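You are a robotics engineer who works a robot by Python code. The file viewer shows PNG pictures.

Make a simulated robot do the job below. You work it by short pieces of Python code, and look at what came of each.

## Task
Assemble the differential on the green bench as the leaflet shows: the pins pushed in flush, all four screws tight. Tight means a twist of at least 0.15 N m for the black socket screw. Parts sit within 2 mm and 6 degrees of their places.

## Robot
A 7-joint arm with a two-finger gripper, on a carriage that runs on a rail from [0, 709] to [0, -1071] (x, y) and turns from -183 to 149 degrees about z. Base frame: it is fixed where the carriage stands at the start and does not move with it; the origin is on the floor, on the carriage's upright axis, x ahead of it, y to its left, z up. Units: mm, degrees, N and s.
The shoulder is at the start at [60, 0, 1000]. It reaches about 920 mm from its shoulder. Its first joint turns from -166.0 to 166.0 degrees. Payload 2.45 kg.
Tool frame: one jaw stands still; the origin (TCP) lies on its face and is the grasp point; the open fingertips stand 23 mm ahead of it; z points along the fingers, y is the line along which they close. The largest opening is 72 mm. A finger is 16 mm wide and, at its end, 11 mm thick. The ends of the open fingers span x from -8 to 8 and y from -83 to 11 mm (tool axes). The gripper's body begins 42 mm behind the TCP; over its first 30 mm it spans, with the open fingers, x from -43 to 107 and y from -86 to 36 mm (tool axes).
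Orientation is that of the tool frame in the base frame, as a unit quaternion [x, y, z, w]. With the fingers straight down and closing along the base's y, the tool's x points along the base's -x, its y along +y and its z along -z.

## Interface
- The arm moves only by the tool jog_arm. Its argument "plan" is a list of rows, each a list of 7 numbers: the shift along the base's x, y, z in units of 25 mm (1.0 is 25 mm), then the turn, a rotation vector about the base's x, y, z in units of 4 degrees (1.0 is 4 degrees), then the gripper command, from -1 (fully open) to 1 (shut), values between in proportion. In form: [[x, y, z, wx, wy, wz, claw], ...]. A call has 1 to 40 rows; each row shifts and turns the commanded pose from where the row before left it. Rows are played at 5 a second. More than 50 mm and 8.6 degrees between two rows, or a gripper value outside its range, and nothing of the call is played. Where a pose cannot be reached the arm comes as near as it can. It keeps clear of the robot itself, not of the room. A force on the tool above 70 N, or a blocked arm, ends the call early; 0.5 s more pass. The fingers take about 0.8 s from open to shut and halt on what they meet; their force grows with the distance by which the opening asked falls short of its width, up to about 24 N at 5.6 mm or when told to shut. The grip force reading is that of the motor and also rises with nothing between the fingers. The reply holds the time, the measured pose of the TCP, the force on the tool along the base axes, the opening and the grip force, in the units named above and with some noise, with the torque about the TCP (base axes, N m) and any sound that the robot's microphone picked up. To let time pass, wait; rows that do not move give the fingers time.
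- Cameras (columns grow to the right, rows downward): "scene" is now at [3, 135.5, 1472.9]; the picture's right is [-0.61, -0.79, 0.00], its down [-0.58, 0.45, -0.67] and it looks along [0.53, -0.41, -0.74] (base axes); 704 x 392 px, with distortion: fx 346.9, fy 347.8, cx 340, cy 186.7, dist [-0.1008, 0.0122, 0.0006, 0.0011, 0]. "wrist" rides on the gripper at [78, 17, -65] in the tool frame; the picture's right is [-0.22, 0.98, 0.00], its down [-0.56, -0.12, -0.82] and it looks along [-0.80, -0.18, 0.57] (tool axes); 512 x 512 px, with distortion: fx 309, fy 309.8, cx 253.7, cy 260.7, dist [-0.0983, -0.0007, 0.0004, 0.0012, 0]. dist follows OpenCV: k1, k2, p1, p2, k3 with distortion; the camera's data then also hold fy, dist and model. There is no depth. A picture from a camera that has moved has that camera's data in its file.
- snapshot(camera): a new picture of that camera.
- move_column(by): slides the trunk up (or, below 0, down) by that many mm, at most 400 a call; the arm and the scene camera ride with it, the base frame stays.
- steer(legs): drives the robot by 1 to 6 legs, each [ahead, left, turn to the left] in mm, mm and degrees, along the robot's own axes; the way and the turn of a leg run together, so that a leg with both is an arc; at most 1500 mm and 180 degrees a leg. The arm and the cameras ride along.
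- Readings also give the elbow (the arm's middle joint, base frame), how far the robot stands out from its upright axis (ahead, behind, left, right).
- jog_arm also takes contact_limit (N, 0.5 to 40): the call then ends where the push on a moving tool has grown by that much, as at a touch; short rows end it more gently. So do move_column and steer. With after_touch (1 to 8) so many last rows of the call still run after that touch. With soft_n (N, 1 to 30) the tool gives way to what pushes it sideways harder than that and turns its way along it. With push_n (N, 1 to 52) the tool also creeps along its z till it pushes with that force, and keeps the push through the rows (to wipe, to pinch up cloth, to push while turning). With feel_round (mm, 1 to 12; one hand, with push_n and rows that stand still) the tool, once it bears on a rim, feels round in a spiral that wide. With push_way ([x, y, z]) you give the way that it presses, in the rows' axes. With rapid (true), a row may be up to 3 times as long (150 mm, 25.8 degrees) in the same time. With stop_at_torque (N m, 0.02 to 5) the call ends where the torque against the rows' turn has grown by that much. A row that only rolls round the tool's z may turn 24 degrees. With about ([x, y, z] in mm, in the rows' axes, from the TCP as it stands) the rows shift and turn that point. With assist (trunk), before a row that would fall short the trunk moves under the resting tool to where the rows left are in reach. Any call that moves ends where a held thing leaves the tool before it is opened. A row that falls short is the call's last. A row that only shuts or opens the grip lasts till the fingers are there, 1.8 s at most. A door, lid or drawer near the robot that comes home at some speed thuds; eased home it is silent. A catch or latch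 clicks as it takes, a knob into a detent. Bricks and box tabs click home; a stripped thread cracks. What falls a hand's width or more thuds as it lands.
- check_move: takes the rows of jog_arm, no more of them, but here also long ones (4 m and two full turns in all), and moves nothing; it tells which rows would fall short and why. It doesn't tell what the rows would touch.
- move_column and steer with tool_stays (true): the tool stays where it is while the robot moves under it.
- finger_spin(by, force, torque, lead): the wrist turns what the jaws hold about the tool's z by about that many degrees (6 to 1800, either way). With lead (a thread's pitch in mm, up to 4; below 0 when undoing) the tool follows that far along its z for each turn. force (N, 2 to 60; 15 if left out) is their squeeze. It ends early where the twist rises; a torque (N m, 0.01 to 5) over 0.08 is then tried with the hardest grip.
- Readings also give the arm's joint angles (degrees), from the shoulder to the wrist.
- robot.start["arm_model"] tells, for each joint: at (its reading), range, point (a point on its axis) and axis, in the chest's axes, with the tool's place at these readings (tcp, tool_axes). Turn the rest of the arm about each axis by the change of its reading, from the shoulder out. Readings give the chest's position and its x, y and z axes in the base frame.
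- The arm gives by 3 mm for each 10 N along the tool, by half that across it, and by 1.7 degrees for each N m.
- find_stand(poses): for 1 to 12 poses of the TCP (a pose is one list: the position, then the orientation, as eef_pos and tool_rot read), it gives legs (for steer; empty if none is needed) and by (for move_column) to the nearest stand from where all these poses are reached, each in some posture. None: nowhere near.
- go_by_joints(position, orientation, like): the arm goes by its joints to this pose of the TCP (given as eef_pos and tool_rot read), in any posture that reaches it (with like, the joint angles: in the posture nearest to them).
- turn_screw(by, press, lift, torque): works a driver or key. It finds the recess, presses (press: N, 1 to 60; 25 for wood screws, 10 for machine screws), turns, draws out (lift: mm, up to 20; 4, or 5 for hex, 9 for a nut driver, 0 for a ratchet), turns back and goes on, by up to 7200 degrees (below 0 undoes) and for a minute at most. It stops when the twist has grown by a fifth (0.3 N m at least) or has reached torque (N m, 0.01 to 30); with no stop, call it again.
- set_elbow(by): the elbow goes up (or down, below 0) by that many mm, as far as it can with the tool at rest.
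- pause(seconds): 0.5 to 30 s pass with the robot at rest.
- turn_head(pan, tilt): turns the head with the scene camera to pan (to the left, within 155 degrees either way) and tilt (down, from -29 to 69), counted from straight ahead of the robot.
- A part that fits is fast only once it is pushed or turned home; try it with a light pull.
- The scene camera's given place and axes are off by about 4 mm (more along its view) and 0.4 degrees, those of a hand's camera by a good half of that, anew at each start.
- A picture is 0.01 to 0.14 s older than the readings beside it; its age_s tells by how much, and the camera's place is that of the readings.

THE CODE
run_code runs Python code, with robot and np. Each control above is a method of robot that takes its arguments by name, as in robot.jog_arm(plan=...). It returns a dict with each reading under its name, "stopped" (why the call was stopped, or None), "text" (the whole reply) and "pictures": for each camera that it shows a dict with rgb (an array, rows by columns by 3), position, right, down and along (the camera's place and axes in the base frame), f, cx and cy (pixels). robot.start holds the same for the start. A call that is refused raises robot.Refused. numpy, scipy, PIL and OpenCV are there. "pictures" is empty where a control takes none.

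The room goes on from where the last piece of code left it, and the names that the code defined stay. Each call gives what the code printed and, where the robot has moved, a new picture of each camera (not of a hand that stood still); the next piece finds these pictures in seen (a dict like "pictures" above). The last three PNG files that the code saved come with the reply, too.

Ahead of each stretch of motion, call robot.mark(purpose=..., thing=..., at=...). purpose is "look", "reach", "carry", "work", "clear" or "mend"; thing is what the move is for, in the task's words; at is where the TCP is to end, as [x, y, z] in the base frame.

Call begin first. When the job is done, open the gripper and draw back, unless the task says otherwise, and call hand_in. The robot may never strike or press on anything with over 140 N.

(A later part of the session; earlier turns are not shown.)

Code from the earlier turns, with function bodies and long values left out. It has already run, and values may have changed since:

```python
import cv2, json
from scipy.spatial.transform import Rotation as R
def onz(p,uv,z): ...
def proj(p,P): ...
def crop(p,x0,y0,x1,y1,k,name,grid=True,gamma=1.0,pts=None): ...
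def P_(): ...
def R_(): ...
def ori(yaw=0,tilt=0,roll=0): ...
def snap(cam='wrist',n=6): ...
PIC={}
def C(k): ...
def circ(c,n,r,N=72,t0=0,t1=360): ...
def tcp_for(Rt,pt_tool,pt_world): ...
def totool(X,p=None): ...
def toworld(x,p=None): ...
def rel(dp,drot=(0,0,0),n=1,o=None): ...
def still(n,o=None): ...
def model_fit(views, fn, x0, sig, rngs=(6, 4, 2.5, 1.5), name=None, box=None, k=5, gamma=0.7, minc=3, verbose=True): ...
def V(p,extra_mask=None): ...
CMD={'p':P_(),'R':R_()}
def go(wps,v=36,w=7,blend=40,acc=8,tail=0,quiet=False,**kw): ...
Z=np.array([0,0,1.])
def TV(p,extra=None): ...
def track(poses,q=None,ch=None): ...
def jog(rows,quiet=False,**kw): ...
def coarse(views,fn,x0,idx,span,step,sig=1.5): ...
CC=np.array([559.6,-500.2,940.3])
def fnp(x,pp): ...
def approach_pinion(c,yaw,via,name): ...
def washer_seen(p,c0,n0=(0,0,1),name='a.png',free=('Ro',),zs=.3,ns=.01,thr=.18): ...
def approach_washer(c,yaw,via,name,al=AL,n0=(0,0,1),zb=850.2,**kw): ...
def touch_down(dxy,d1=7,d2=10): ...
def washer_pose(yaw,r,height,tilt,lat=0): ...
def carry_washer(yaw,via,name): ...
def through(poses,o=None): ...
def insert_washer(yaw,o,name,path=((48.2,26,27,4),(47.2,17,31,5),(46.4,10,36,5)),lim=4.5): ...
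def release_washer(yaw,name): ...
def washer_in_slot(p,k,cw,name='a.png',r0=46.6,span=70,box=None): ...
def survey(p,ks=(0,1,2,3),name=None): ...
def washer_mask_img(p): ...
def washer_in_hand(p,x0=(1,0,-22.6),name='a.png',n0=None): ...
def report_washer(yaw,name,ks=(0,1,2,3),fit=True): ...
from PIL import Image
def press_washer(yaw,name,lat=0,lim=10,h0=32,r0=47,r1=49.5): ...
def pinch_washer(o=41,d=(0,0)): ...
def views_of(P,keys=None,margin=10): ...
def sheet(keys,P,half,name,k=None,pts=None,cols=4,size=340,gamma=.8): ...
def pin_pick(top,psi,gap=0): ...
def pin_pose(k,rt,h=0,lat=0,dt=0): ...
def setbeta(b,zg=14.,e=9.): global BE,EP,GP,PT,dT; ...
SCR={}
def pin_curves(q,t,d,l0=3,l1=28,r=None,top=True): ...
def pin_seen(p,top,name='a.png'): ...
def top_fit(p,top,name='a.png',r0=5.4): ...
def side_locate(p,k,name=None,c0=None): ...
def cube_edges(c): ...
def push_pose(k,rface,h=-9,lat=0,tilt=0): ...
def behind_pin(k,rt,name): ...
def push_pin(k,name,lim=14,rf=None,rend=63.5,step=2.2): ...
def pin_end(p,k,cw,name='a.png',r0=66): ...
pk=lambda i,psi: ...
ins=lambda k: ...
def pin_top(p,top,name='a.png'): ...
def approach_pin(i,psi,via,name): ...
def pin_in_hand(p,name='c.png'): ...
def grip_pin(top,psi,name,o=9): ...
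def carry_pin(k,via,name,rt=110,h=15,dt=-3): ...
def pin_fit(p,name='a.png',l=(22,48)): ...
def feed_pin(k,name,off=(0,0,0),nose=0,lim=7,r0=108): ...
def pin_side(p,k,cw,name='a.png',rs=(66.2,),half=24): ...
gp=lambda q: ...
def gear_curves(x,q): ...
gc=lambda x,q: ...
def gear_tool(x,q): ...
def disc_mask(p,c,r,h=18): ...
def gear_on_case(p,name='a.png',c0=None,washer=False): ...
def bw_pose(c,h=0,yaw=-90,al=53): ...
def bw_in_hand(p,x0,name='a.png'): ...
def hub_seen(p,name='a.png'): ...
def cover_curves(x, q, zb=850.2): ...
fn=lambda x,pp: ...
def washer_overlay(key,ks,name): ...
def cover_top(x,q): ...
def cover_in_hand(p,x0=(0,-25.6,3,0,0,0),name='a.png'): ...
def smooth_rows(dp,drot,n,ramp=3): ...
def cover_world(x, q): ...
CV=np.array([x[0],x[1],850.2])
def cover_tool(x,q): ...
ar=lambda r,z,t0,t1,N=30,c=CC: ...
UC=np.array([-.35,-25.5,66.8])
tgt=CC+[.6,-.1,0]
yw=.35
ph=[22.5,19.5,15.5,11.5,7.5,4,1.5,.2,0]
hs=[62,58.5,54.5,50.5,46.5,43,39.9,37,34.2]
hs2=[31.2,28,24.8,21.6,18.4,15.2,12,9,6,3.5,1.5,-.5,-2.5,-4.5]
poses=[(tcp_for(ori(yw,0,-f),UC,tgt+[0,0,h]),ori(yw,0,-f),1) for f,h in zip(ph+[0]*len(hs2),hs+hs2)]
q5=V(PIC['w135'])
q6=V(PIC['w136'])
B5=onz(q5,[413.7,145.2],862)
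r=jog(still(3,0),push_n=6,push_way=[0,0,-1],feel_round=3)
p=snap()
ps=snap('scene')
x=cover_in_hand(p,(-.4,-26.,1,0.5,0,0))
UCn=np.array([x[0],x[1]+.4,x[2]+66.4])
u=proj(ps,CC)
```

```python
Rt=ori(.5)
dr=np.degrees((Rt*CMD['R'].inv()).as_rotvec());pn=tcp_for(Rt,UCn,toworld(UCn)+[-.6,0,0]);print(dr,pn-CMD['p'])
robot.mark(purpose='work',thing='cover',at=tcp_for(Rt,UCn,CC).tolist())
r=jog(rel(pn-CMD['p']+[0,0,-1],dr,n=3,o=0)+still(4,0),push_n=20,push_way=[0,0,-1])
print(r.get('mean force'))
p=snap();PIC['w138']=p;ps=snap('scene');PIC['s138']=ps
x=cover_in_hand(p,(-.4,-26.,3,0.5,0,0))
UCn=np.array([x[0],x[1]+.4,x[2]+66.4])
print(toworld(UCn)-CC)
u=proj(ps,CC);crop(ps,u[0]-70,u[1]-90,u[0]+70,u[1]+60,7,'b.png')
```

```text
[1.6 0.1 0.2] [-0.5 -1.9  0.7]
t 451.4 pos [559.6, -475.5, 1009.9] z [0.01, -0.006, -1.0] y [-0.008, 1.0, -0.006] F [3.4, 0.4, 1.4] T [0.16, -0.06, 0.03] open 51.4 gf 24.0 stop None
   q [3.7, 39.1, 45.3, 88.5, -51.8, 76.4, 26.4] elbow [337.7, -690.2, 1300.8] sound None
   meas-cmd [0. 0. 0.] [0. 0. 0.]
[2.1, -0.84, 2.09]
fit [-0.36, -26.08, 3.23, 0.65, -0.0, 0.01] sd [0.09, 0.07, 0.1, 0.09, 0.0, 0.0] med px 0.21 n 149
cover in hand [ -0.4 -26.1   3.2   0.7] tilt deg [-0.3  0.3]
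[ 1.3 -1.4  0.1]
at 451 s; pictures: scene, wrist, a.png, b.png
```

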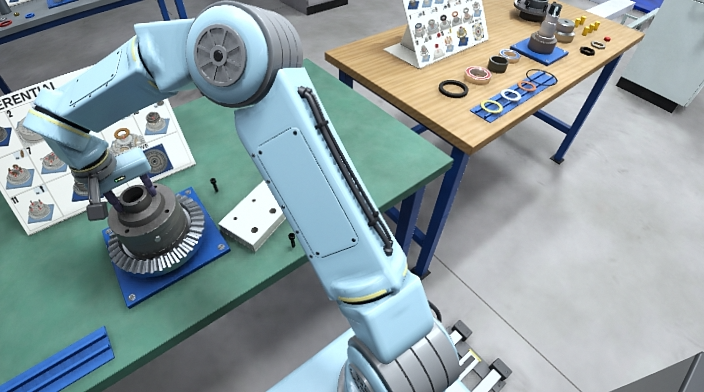

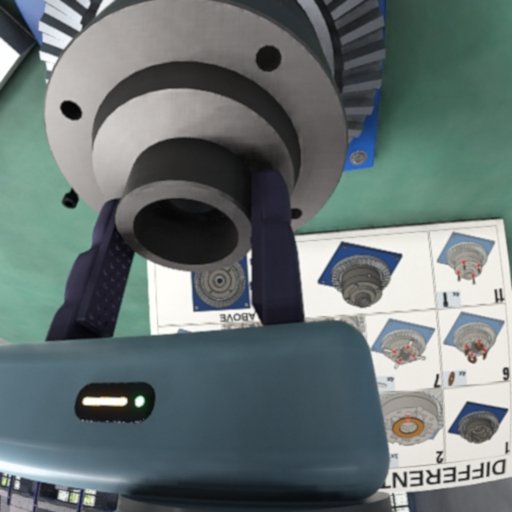

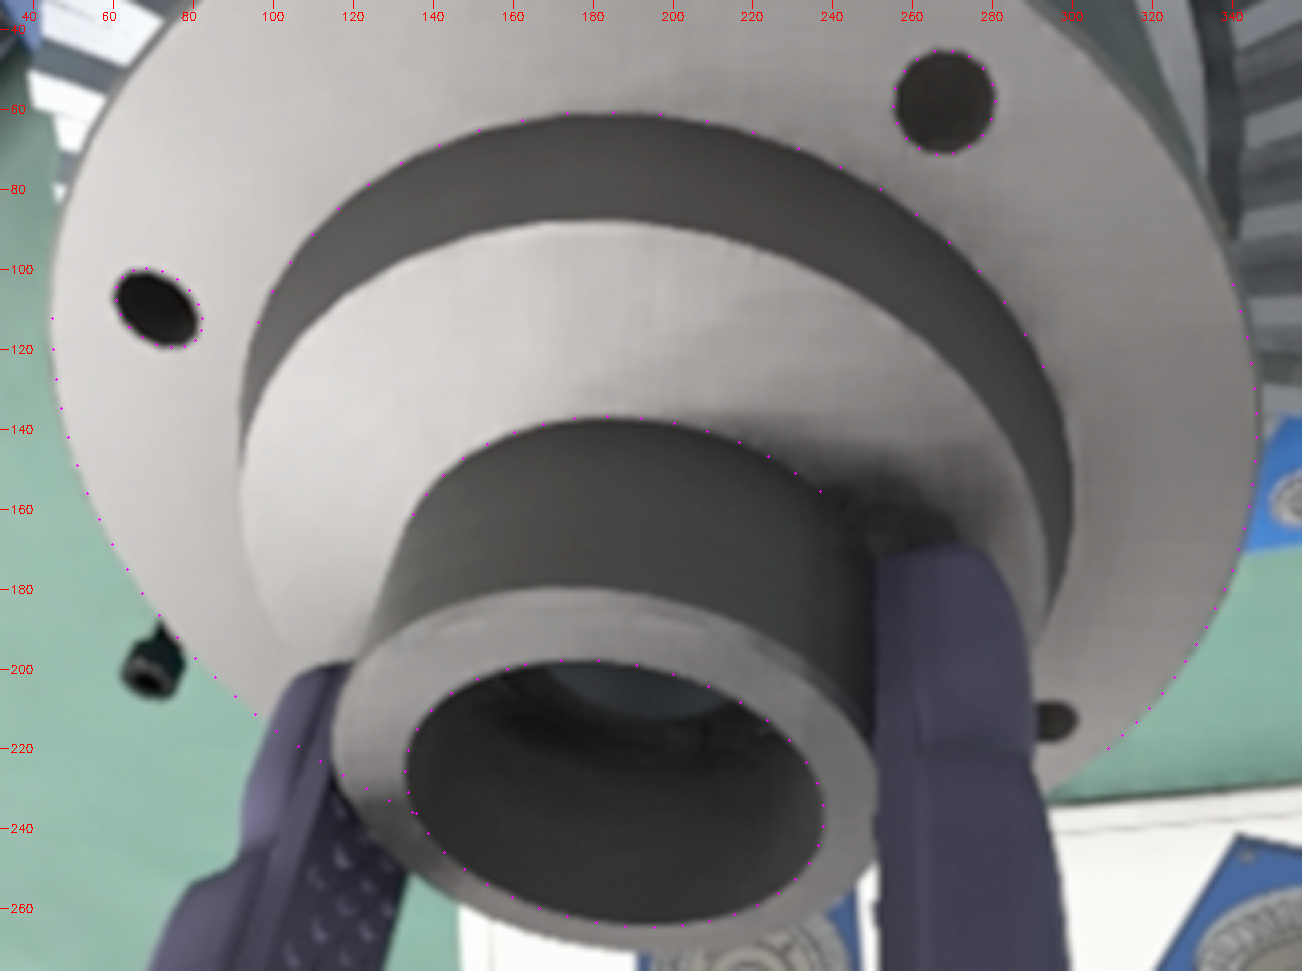

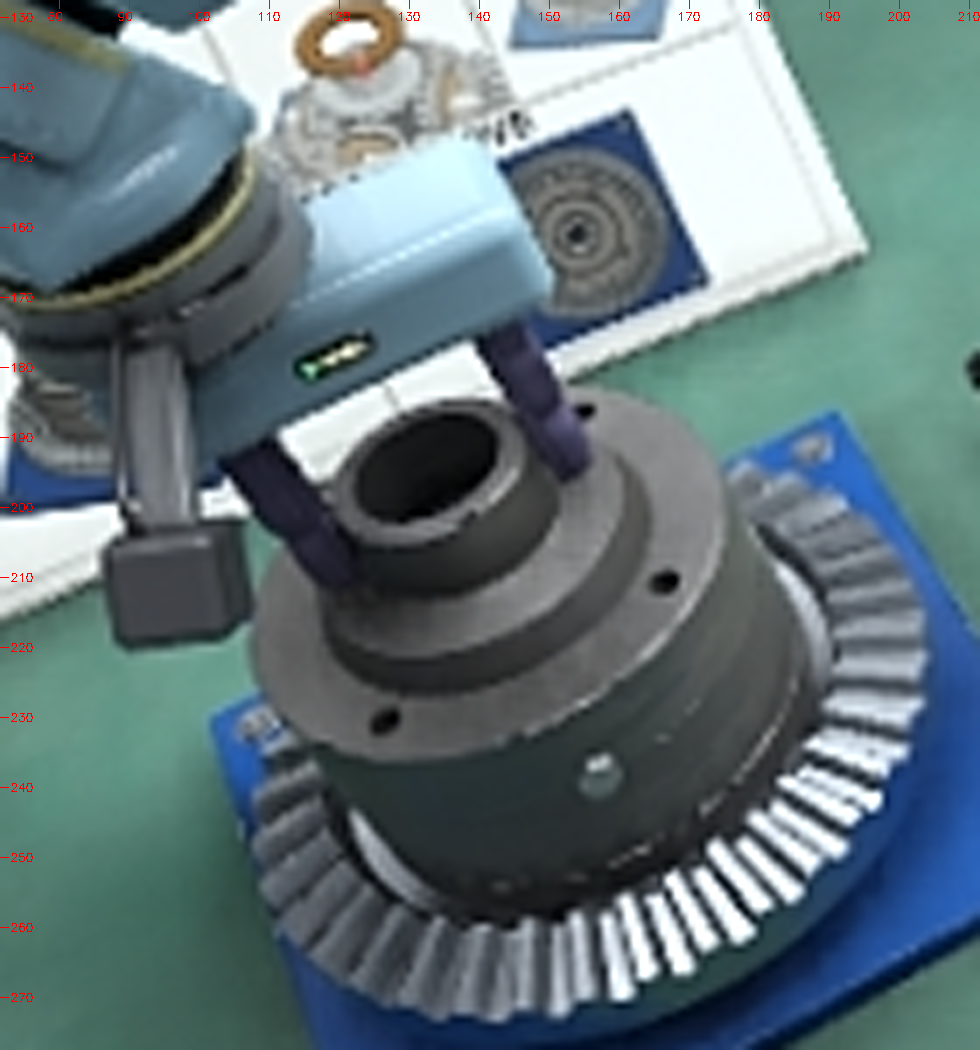

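```python
print(SCR)
KEY=np.array([615,-975,853.])
print(views_of(KEY))
for k in SCR: print(k,[v for v in views_of(np.r_[SCR[k][:2],880]) if v[1]<260] if isinstance(SCR,dict) else '')
```

```text
{'B': array([ 626.5, -656.1,  890.5]), 'A': array([ 686.4, -519.6,  889.9]), 'C': array([ 381.4, -722. ,  888.9]), 'Bt': array([ 626.7, -655.5,  852.4]), 'D': array([ 382.2, -861.8,  887.8])}
[('s1', 1203, [431, 88]), ('w1', 741, [173, 278]), ('s2', 1202, [431, 88]), ('s3', 1203, [431, 88]), ('S0', 1408, [481, 64]), ('s4', 1202, [431, 88]), ('s8', 1202, [431, 88]), ('s11', 1203, [430, 88]), ('s25', 1202, [431, 88]), ('s28', 1202, [431, 88]), ('s30', 1202, [431, 88]), ('s37', 1202, [431, 88]), ('w41', 572, [305, 165]), ('w42', 571, [306, 180]), ('w43', 594, [373, 326]), ('s43', 1202, [431, 88]), ('s48', 1201, [431, 88]), ('s49', 1201, [431, 88]), ('s61', 1202, [431, 88]), ('s69', 1201, [431, 88]), ('s76', 1201, [431, 88]), ('w80', 562, [311, 211]), ('w81', 566, [312, 204]), ('s86', 1202, [431, 88]), ('s87', 1202, [431, 88]), ('s88', 1202, [431, 88]), ('s89', 1202, [430, 88]), ('s91', 1114, [401, 102]), ('s96', 1114, [401, 102]), ('s97', 1114, [401, 102]), ('s103', 1114, [401, 102]), ('s104', 1114, [401, 102]), ('w106', 270, [38, 308]), ('w107', 251, [12, 306]), ('w108', 697, [324, 257]), ('w109', 675, [324, 260]), ('s112', 1114, [401, 102]), ('w117', 626, [322, 315]), ('s125', 959, [326, 139]), ('w135', 640, [21, 103]), ('s135', 959, [326, 139]), ('s136', 959, [326, 140]), ('s137', 959, [326, 140]), ('s138', 960, [326, 140])]
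B [('w42', 258, [325, 123]), ('w80', 259, [324, 123]), ('w81', 256, [328, 136]), ('w103', 169, [81, 51])]
A [('w9', 251, [224, 279]), ('w19', 256, [222, 279]), ('w28', 243, [205, 95]), ('w29', 234, [202, 128]), ('w43', 245, [424, 37]), ('w57', 242, [204, 120]), ('w58', 238, [206, 127]), ('w59', 240, [205, 126]), ('w60', 235, [206, 122]), ('w61', 235, [206, 122]), ('w62', 240, [208, 138]), ('w63', 240, [210, 141]), ('w64', 238, [209, 146]), ('w96', 156, [288, 64]), ('w102', 249, [79, 186]), ('w104', 245, [98, 224]), ('w105', 244, [98, 224]), ('w109', 253, [442, 151]), ('w111', 249, [463, 207]), ('w115', 244, [428, 64]), ('w116', 229, [433, 76]), ('w122', 248, [395, 287]), ('w123', 231, [403, 294])]
C [('w83', 205, [169, 136]), ('w84', 186, [147, 109]), ('w92', 203, [256, 87]), ('w93', 185, [253, 52]), ('w99', 212, [380, 62]), ('w100', 196, [402, 22])]
Bt [('w42', 257, [325, 122]), ('w80', 258, [324, 122]), ('w81', 255, [329, 136]), ('w98', 259, [440, 15]), ('w103', 170, [81, 52])]
D [('w93', 246, [38, 103]), ('w99', 243, [160, 67]), ('w100', 225, [150, 34]), ('w106', 228, [303, 35])]
at 451 s; pictures: none, as the robot has not moved
```

```python
sheet(['w41','w42','w43','w80','w81','w106','w107','s135'],KEY,80,'a.png',size=380)
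import PIL
sheet(['w96','w123','w116','w104'],np.r_[686.4,-519.6,872],30,'b1.png',size=380)
sheet(['w84','w93','w92','w100'],np.r_[383,-722.3,872],30,'b2.png',size=380)
Image.fromarray(np.vstack([np.array(Image.open('b1.png')),np.array(Image.open('b2.png'))])).save('b.png')
p=PIC['w123'];Image.fromarray(cv2.resize(PIC['w138']['rgb'][220:500,140:512][::-1,::-1],None,fx=4,fy=4,interpolation=cv2.INTER_CUBIC)).save('c.png')
```

```text
at 451 s; pictures: b2.png, b.png, c.png
```

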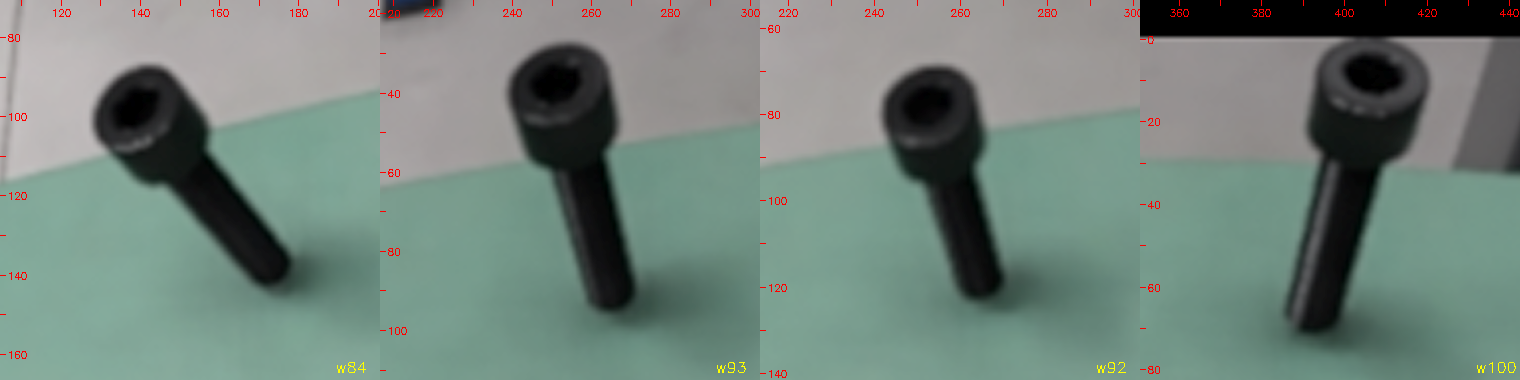

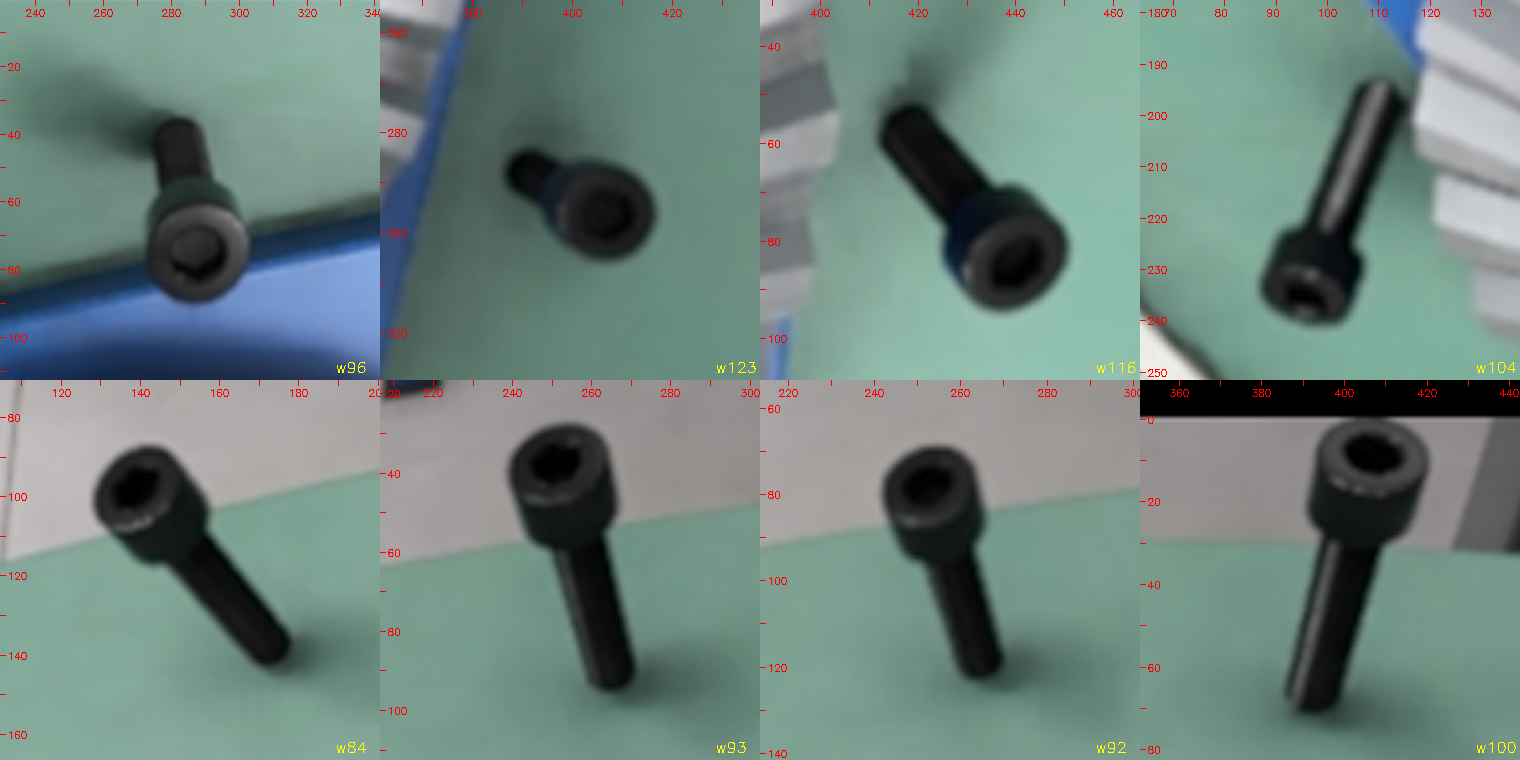

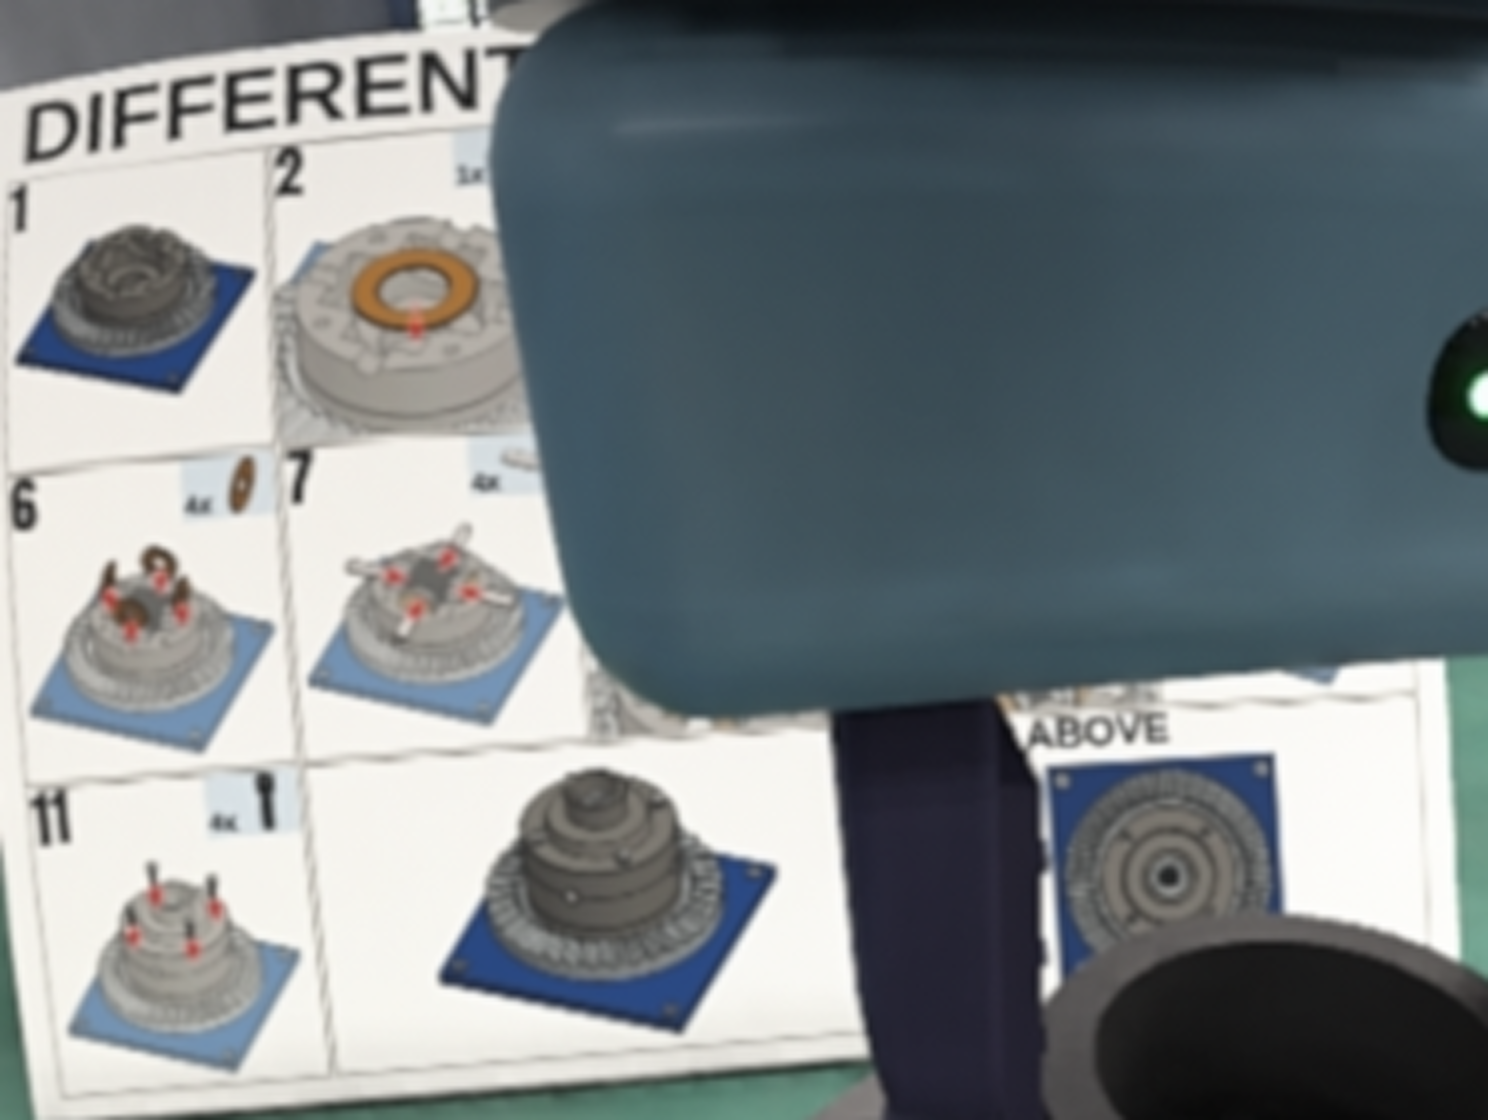

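View a.png

```text
The path a.png is not an absolute path, it should start with `/`. Maybe you meant /a.png?
```

```python
def cyl_sil(c,r,z0,z1,q,N=8):
    v=q['position'][:2]-np.array(c[:2]);d=np.linalg.norm(v);a0=np.arctan2(v[1],v[0]);b=np.arccos(min(r/d,.99));out=[]
    for s in(-1,1):
        a=a0+s*b;out.append((np.array([[c[0]+r*np.cos(a),c[1]+r*np.sin(a),z] for z in np.linspace(z0,z1,N)]),0))
    return out,a0
def screw_model(x,q):
    # cx,cy,ztop,Rh,Hh,Rs,ztip
    c=x[:2];cs,a0=cyl_sil(c,x[3],x[2]-1.5,x[2]-x[4]+1,q,5)
    cs+=cyl_sil(c,x[5],x[6]+2,x[2]-x[4]-9,q,10)[0]
    ar=lambda r,z,t0,t1,N=10:np.array([[c[0]+r*np.cos(a0+t),c[1]+r*np.sin(a0+t),z] for t in np.radians(np.linspace(t0,t1,N))])
    cs+=[(ar(x[3]-.4,x[2],110,250,14),0),(ar(x[3],x[2]-x[4],-80,-40,4),0),(ar(x[3],x[2]-x[4],40,80,4),0),(ar(x[5],x[6],-60,60,6),0)]
    return cs
for keys,c in((['w84'],[383,-722.3]),(['w93'],[383,-722.3]),(['w100'],[383,-722.3]),(['w96'],[686.4,-519.6]),(['w116'],[686.4,-519.6]),(['w104'],[686.4,-519.6]),(['w103'],[626.6,-656])):
    vs=[V(PIC[k]) for k in keys]
    x=coarse(vs,screw_model,[c[0],c[1],890,7,9,3.5,850.4],[0,1],(4,4),.5)
    x=model_fit(vs,screw_model,x,[3,3,3,1,2,1,.1],rngs=(3,2,1.5),name='b.png',k=12)
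sheet(['w41','w42','w43','w80','w81','w106','w107','s135'],KEY,80,'a.png',size=380)
```

```text
fit [381.69, -721.35, 889.77, 6.22, 7.96, 3.52, 850.4] sd [0.24, 0.17, 0.31, 0.11, 0.44, 0.09, 0.1] med px 0.08 n 58
fit [381.75, -720.99, 889.84, 6.25, 7.99, 3.69, 850.4] sd [0.28, 0.08, 0.31, 0.11, 0.44, 0.09, 0.1] med px 0.11 n 58
fit [382.8, -721.32, 890.48, 6.26, 8.49, 3.72, 850.4] sd [0.27, 0.08, 0.52, 0.12, 0.62, 0.09, 0.1] med px 0.09 n 46
fit [685.61, -518.83, 890.58, 6.32, 8.95, 3.85, 850.4] sd [0.21, 0.06, 0.58, 0.11, 0.92, 0.09, 0.1] med px 0.13 n 56
fit [687.51, -520.53, 889.84, 6.27, 7.9, 3.63, 850.4] sd [0.2, 0.22, 0.46, 0.12, 0.67, 0.09, 0.1] med px 0.08 n 58
fit [685.9, -518.63, 890.23, 6.04, 7.73, 3.58, 850.4] sd [0.4, 0.38, 0.43, 0.14, 0.5, 0.12, 0.1] med px 0.1 n 58
fit [628.08, -655.94, 890.14, 6.33, 8.45, 3.9, 850.4] sd [0.2, 0.09, 0.38, 0.08, 0.55, 0.07, 0.1] med px 0.08 n 58
at 451 s; pictures: b.png, a.png
```

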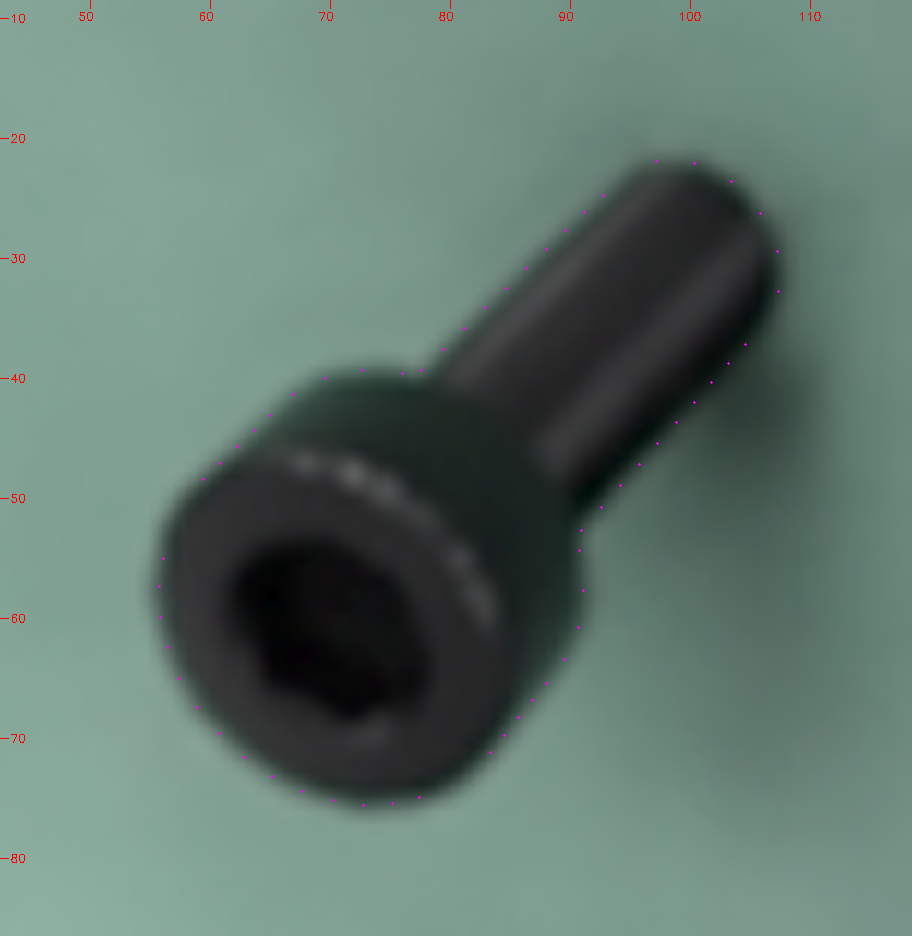

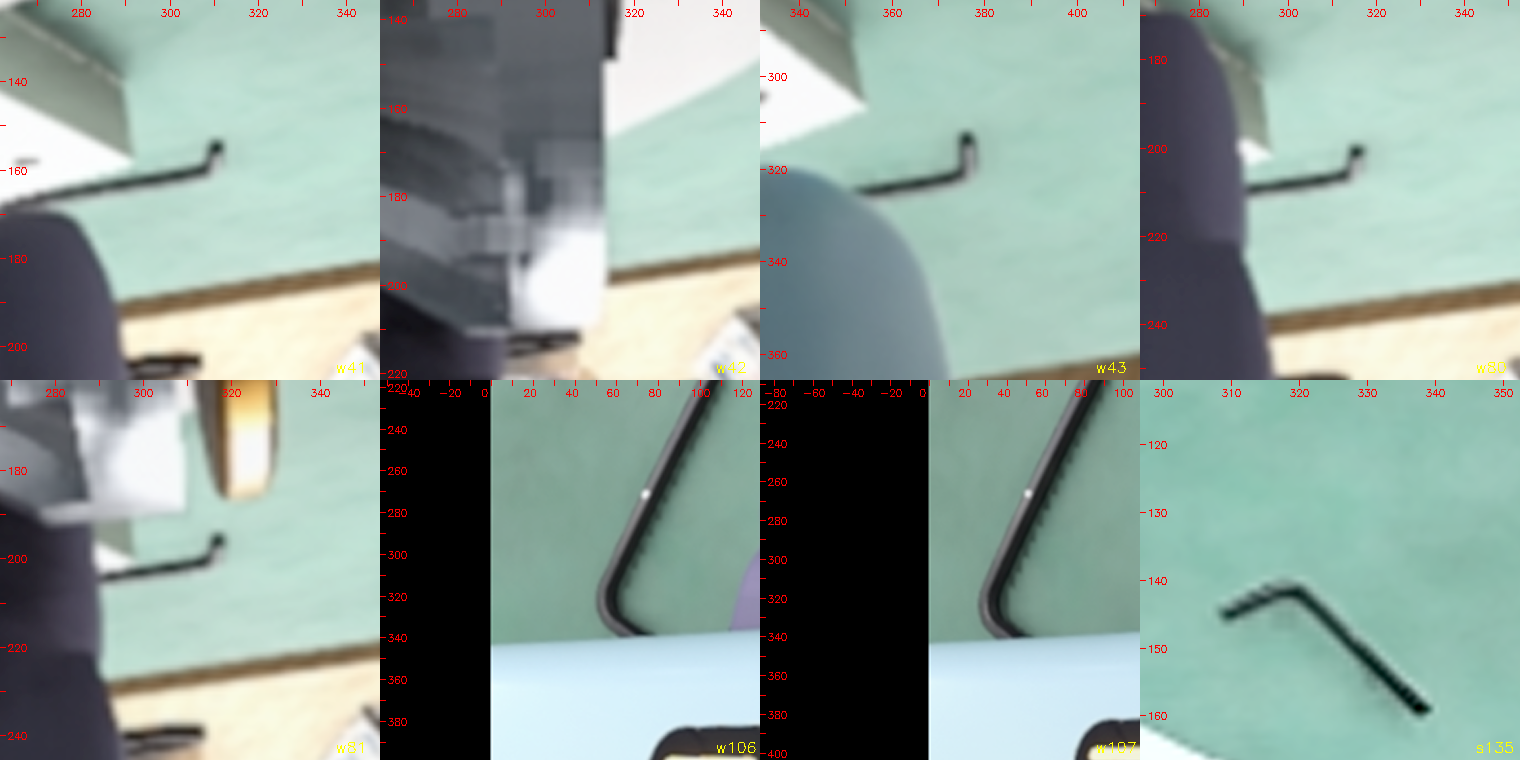

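```python
def step_model(x,q):
    # cx,cy,Rtop,ztop(edge)
    c=np.array([x[0],x[1],0.]);v=q['position'][:2]-c[:2];a0=np.arctan2(v[1],v[0])
    ar=lambda r,z,t0,t1,N=20:np.array([c+[r*np.cos(a0+t),r*np.sin(a0+t),z] for t in np.radians(np.linspace(t0,t1,N))])
    return [(ar(x[2],x[3],-85,85,60),0),(ar(19.41,x[4],0,355,40),0),(ar(46,x[4]-39.57,-60,60),0)]
for k in ['w131','w132','w130','w126']:
    q=V(PIC[k]);c=CV if k!='w126' else None
    if c is None: continue
    x=model_fit([q],step_model,[c[0],c[1],43.5,889.5,916.6],[2,2,3,3,2],rngs=(4,3,2,1.5),name='a.png',k=4);print(x[3]-(x[4]-39.57))
q=C('s135')
for uv in [(309,145),(319.3,140.8),(339,159.5)]: print(onz(q,uv,853))
q=C('w106');crop(q,30,150,200,360,5,'b.png')
```

```text
fit [751.73, -791.24, 42.28, 889.1, 916.56] sd [0.11, 0.05, 0.08, 0.34, 0.22] med px 0.09 n 120
12.115230923944296
fit [753.36, -793.15, 42.18, 888.14, 915.52] sd [0.09, 0.05, 0.09, 0.22, 0.11] med px 0.13 n 102
12.195471472285703
fit [751.73, -791.23, 42.28, 889.09, 916.55] sd [0.12, 0.05, 0.08, 0.34, 0.22] med px 0.09 n 120
12.110167535802134
[ 623.7 -925.1  853. ]
[ 620.8 -957.   853. ]
[ 528.9 -954.6  853. ]
at 451 s; pictures: a.png, b.png
```

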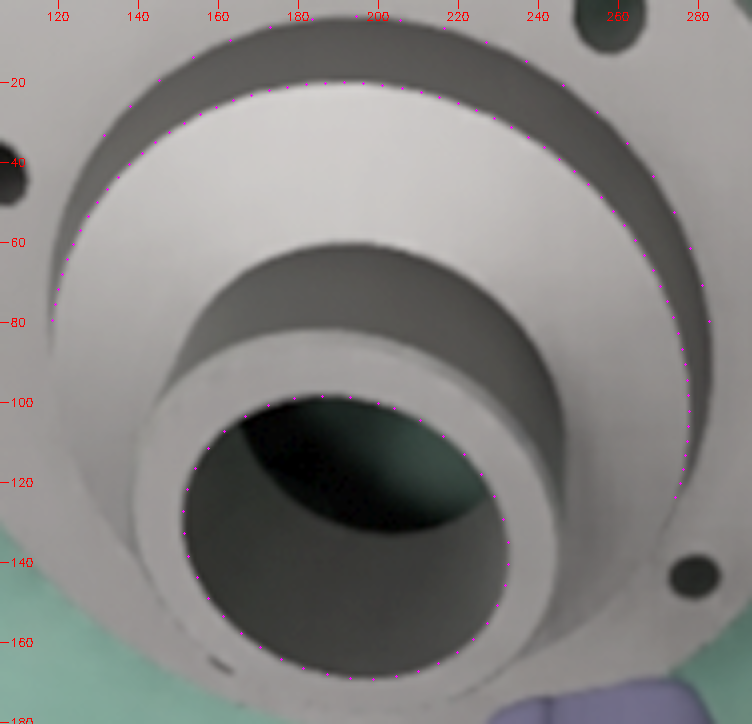

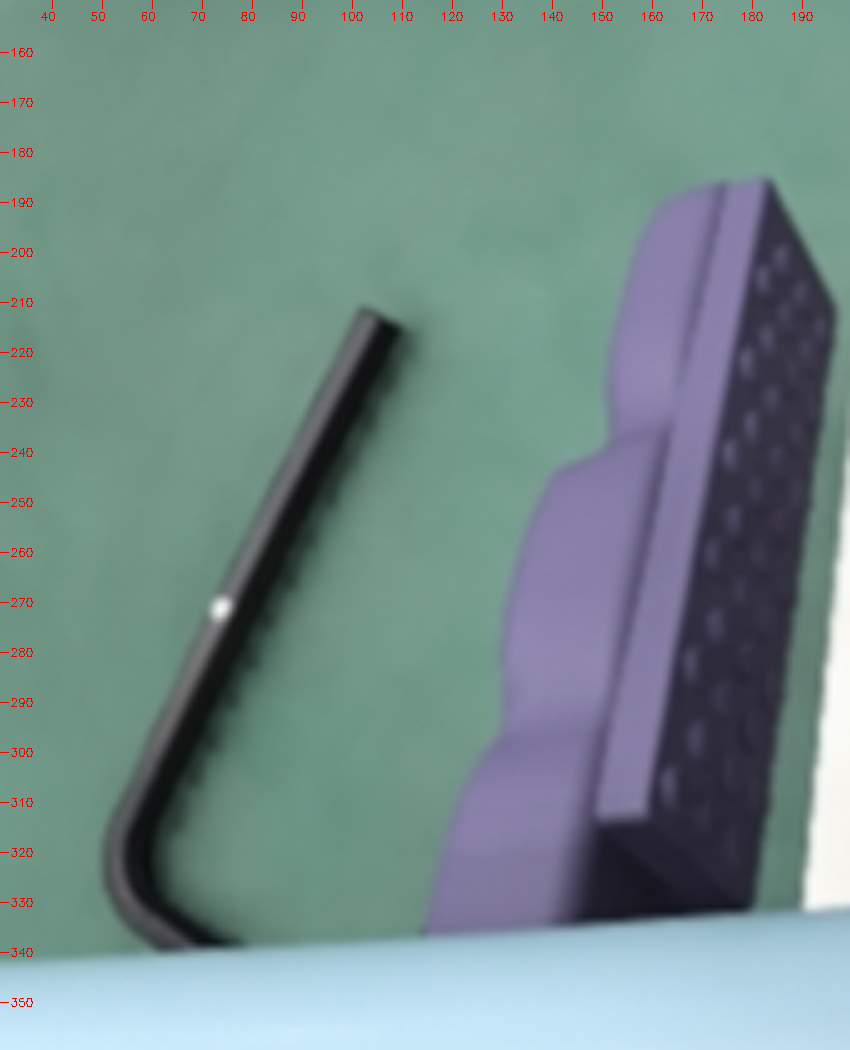

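```python
SCR.update(A=np.array([686.3,-519.3,890.1]),B=np.array([627.2,-656.0,890.1]),C=np.array([382.0,-721.3,890.1]))
RH=6.25;ZF=CC[2]+26.8
def screw_pre(S,yaw,gap=4.5):
    Rt=ori(yaw);return np.r_[S[:2],890.1-7+23]+Rt.apply([0,RH+gap,0]),Rt
pA,RA=screw_pre(SCR['A'],80);print(pA)
p0=CMD['p'].copy()
robot.mark(purpose='clear',thing='cover',at=(p0+[0,3.5,40]).tolist())
r=jog(rel((0,0,.5),n=1,o=60)+rel((0,3.5,0),n=1,o=62),quiet=True)
wps=[(p0+[0,3.5,45],ori(0),62),(np.array([640,-500,1058]),ori(50),40),(pA+[0,0,110],RA,22),(pA+[0,0,25],RA,22),(pA,RA,22,12)]
track([w[:2] for w in wps])
robot.mark(purpose='reach',thing='black socket screw',at=pA.tolist())
r=go(wps,v=32,w=8,blend=25)
p=snap();PIC['w139']=p
```

```text
[ 675.7 -517.4  906.1]
[ 560. -472. 1055.] [  1.  36.  42.  84. -49.  83.  20.] err 0.0 elbow [ 320. -680. 1314.] wrist [ 560. -472. 1236.]
[ 640 -500 1058] [ -1.  44.  36.  65. -53.  94. -44.] err 0.0 elbow [ 364. -671. 1271.] wrist [ 640. -500. 1240.]
[ 676. -517. 1016.] [ -1.  50.  35.  60. -54.  92. -76.] err 0.0 elbow [ 391. -672. 1237.] wrist [ 676. -518. 1198.]
[ 676. -517.  931.] [ -1.  54.  32.  67. -50.  78. -69.] err 0.0 elbow [ 407. -672. 1213.] wrist [ 676. -518. 1113.]
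[ 676. -517.  906.] [ -2.  55.  30.  68. -48.  74. -67.] err 0.0 elbow [ 412. -670. 1204.] wrist [ 676. -518. 1088.]
t 458.6 pos [674.6, -517.5, 899.5] z [-0.012, -0.005, -1.0] y [-0.985, 0.175, 0.011] F [-0.6, -0.3, 0.1] T [-0.01, 0.01, -0.02] open 22.9 gf 0.0 stop None
   q [5.9, 61.8, 49.2, 68.3, -69.0, 82.4, -60.5] elbow [433.8, -706.8, 1175.9] sound None
   meas-cmd [-1.1 -0.1 -6.6] [-0.3  0.7 -0.1]
at 459 s; pictures: scene, wrist
```

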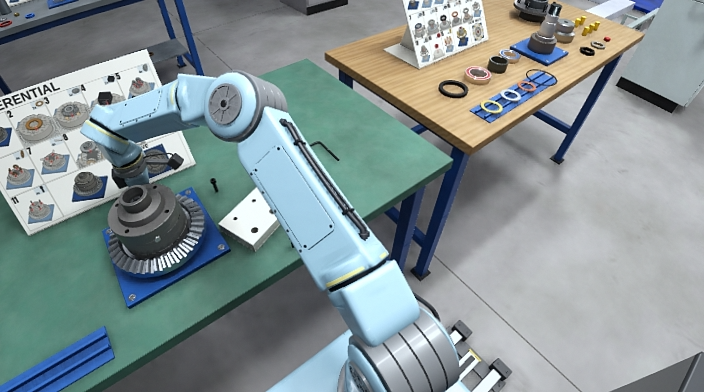

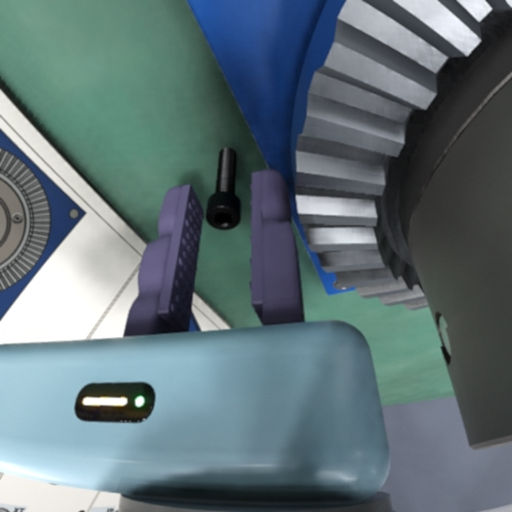

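```python
CMD.update(p=P_()*1.,R=R_())
def screw_tool(x,q):
    # head-top centre x[:3] in tool frame, tilt x[3:5]; shank along +z
    Rm=R.from_rotvec([x[3],x[4],0]);t=np.array(x[:3]);tr=lambda P:t+Rm.apply(np.array(P))
    v=Rm.inv().apply(q['position']-t)[:2];d=np.linalg.norm(v);a0=np.arctan2(v[1],v[0]);cs=[]
    for r_,z0,z1,N in((6.25,1.2,7,6),(3.65,16,38,14)):
        b=np.arccos(min(r_/d,.99))
        for s in(-1,1): cs.append((tr([[r_*np.cos(a0+s*b),r_*np.sin(a0+s*b),z] for z in np.linspace(z0,z1,N)]),0))
    ar=lambda r,z,t0,t1,N=10:tr([[r*np.cos(a0+t),r*np.sin(a0+t),z] for t in np.radians(np.linspace(t0,t1,N))])
    cs+=[(ar(5.85,0,115,245,14),0),(ar(6.25,8,-78,-45,4),0),(ar(6.25,8,45,78,4),0),(ar(3.65,39.7,-60,60,10),0)]
    return cs
def screw_in_hand(p,x0,sig=(3,3,3,.01,.01),name='a.png',span=(4,4,3),mask=True):
    q=TV(p)
    if not mask: q['mask']=None
    x=coarse([q],screw_tool,list(x0)+[0]*(5-len(x0)),[0,1,2],span,.5,sig=1.)
    x=model_fit([q],screw_tool,x,sig,rngs=(3,2,1.5),name=name,k=10)
    tip=np.array(x[:3])+R.from_rotvec([x[3],x[4],0]).apply([0,0,39.8])
    print('head',np.round(x[:3],2),'tilt',np.round(np.degrees(x[3:]),1),'tip',np.round(tip,2));return x,tip
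e=totool(SCR['A']);print(e)
x,tip=screw_in_hand(p,e)
```

```text
[ -0.3 -11.9   9.3]
fit [1.32, -11.42, 7.14, 0.01, -0.01] sd [0.49, 0.19, 0.47, 0.0, 0.01] med px 0.17 n 69
head [  1.3 -11.4   7.1] tilt [ 0.4 -0.3] tip [  1.1 -11.7  46.9]
at 459 s; pictures: a.png
```

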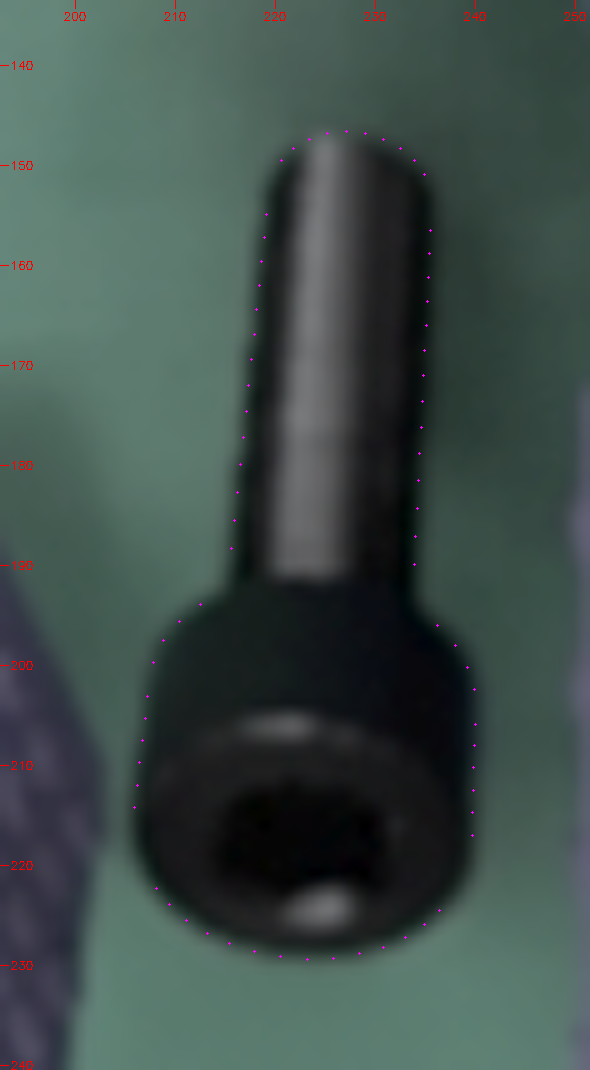

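```python
dr=np.degrees((RA*CMD['R'].inv()).as_rotvec())
d=RA.apply([0.2,-4.9,-5.5])
robot.mark(purpose='reach',thing='black socket screw',at=(CMD['p']+d).tolist())
r=jog(rel(d*.6,dr*.6,o=19)+rel(d*.4,dr*.4,o=15.5)+still(1,12)+still(2,0))
p=snap();PIC['w140']=p
x,tip=screw_in_hand(p,(0,-6.5,14.5),sig=(3,1,3,.05,.02),span=(4,1,3))
print(toworld(x[:3]))
```

```text
t 460.4 pos [679.9, -516.1, 905.8] z [0.001, -0.004, -1.0] y [-0.984, 0.176, -0.002] F [-0.8, 0.3, 0.3] T [0.01, 0.03, 0.0] open 12.3 gf 20.5 stop None
   q [5.6, 61.5, 49.0, 66.9, -69.0, 82.9, -61.4] elbow [428.8, -706.3, 1173.1] sound None
   meas-cmd [0.5 2.4 0.8] [-0.2 -0.1 -0.1]
fit [2.93, -5.85, 13.99, -0.01, -0.01] sd [0.81, 0.34, 0.81, 0.01, 0.01] med px 0.14 n 50
head [ 2.9 -5.8 14. ] tilt [-0.3 -0.6] tip [ 2.5 -5.6 53.8]
[ 685.2 -520.1  891.8]
at 460 s; pictures: scene, wrist, a.png
```

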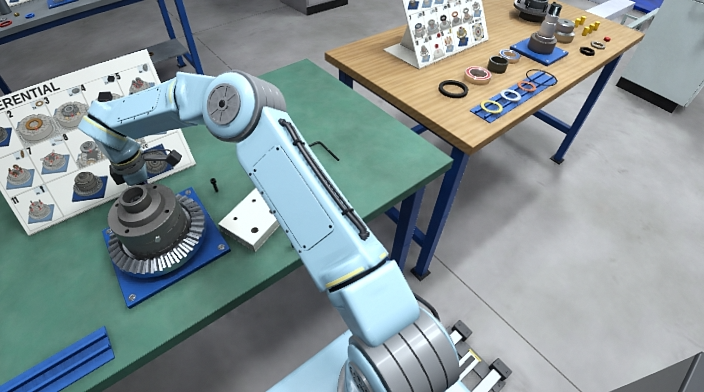

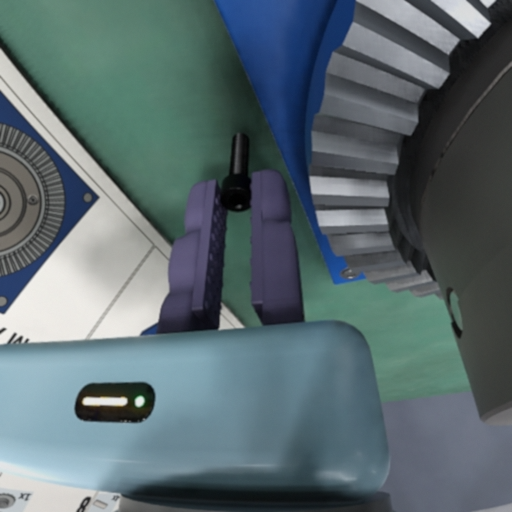

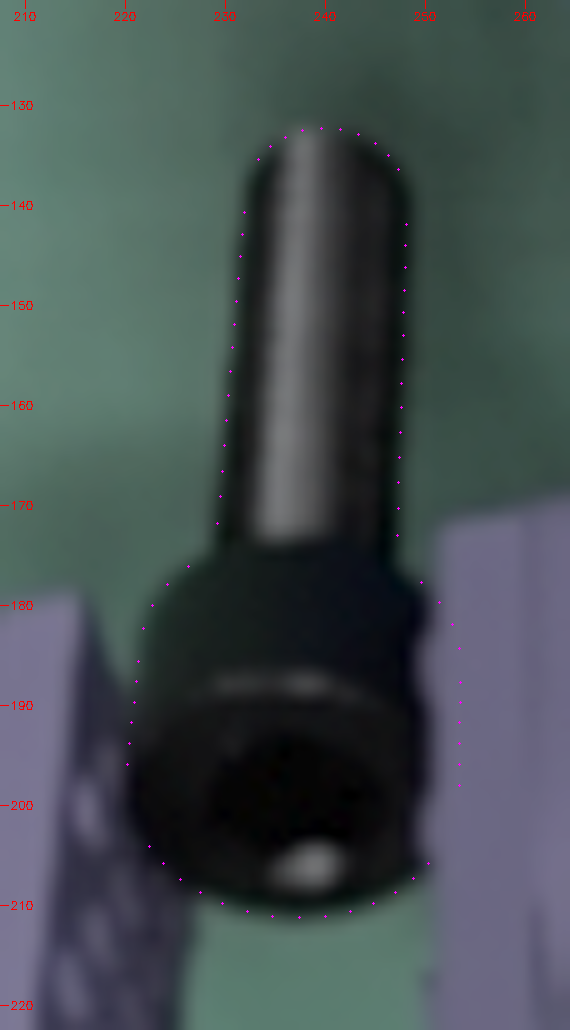

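```python
CMD['p']=CMD['p']+[.25,1.2,.4]
HOLE={a:np.array([CC[0]+55.15*np.cos(np.radians(a)),CC[1]+55.15*np.sin(np.radians(a)),ZF]) for a in(45,135,225,315)}
TIP=np.array([.6,-6.15,55.7]);Rt=ori(45)
ph=tcp_for(Rt,TIP,HOLE[45]+[0,0,4])
p0=CMD['p'].copy()
wps=[(p0+[0,0,70],ori(80),0),(np.array([655,-490,1042]),ori(62),0),(ph+[0,0,20],Rt,0),(ph,Rt,0,10)]
robot.mark(purpose='carry',thing='black socket screw',at=ph.tolist())
r=go(wps,v=30,w=7,blend=25)
p=snap();PIC['w141']=p
x,tip=screw_in_hand(p,(.9,-6.5,16),sig=(3,1,.2,.05,.02),span=(1,.5,0))
q=V(p);u=proj(q,HOLE[45]);crop(q,u[0]-40,u[1]-40,u[0]+40,u[1]+50,10,'b.png',gamma=.7,pts=proj(q,circ(HOLE[45],Z,4.3,24)))
```

```text
t 463.4 pos [595.3, -455.1, 1027.4] z [0.004, -0.0, -1.0] y [-0.706, 0.708, -0.003] F [-0.2, 0.2, -0.2] T [-0.01, -0.02, 0.01] open 12.3 gf 20.7 stop None
   q [1.9, 45.1, 49.3, 76.2, -59.7, 87.3, -22.0] elbow [363.0, -679.3, 1270.4] sound None
   meas-cmd [0.6 1.3 0.6] [-0.  -0.3 -0.1]
fit [0.97, -6.66, 15.93, -0.02, 0.02] sd [0.25, 0.22, 0.2, 0.01, 0.01] med px 0.27 n 45
head [ 1.  -6.7 15.9] tilt [-1.1  0.9] tip [ 1.6 -5.9 55.7]
at 463 s; pictures: scene, wrist, a.png, b.png
```

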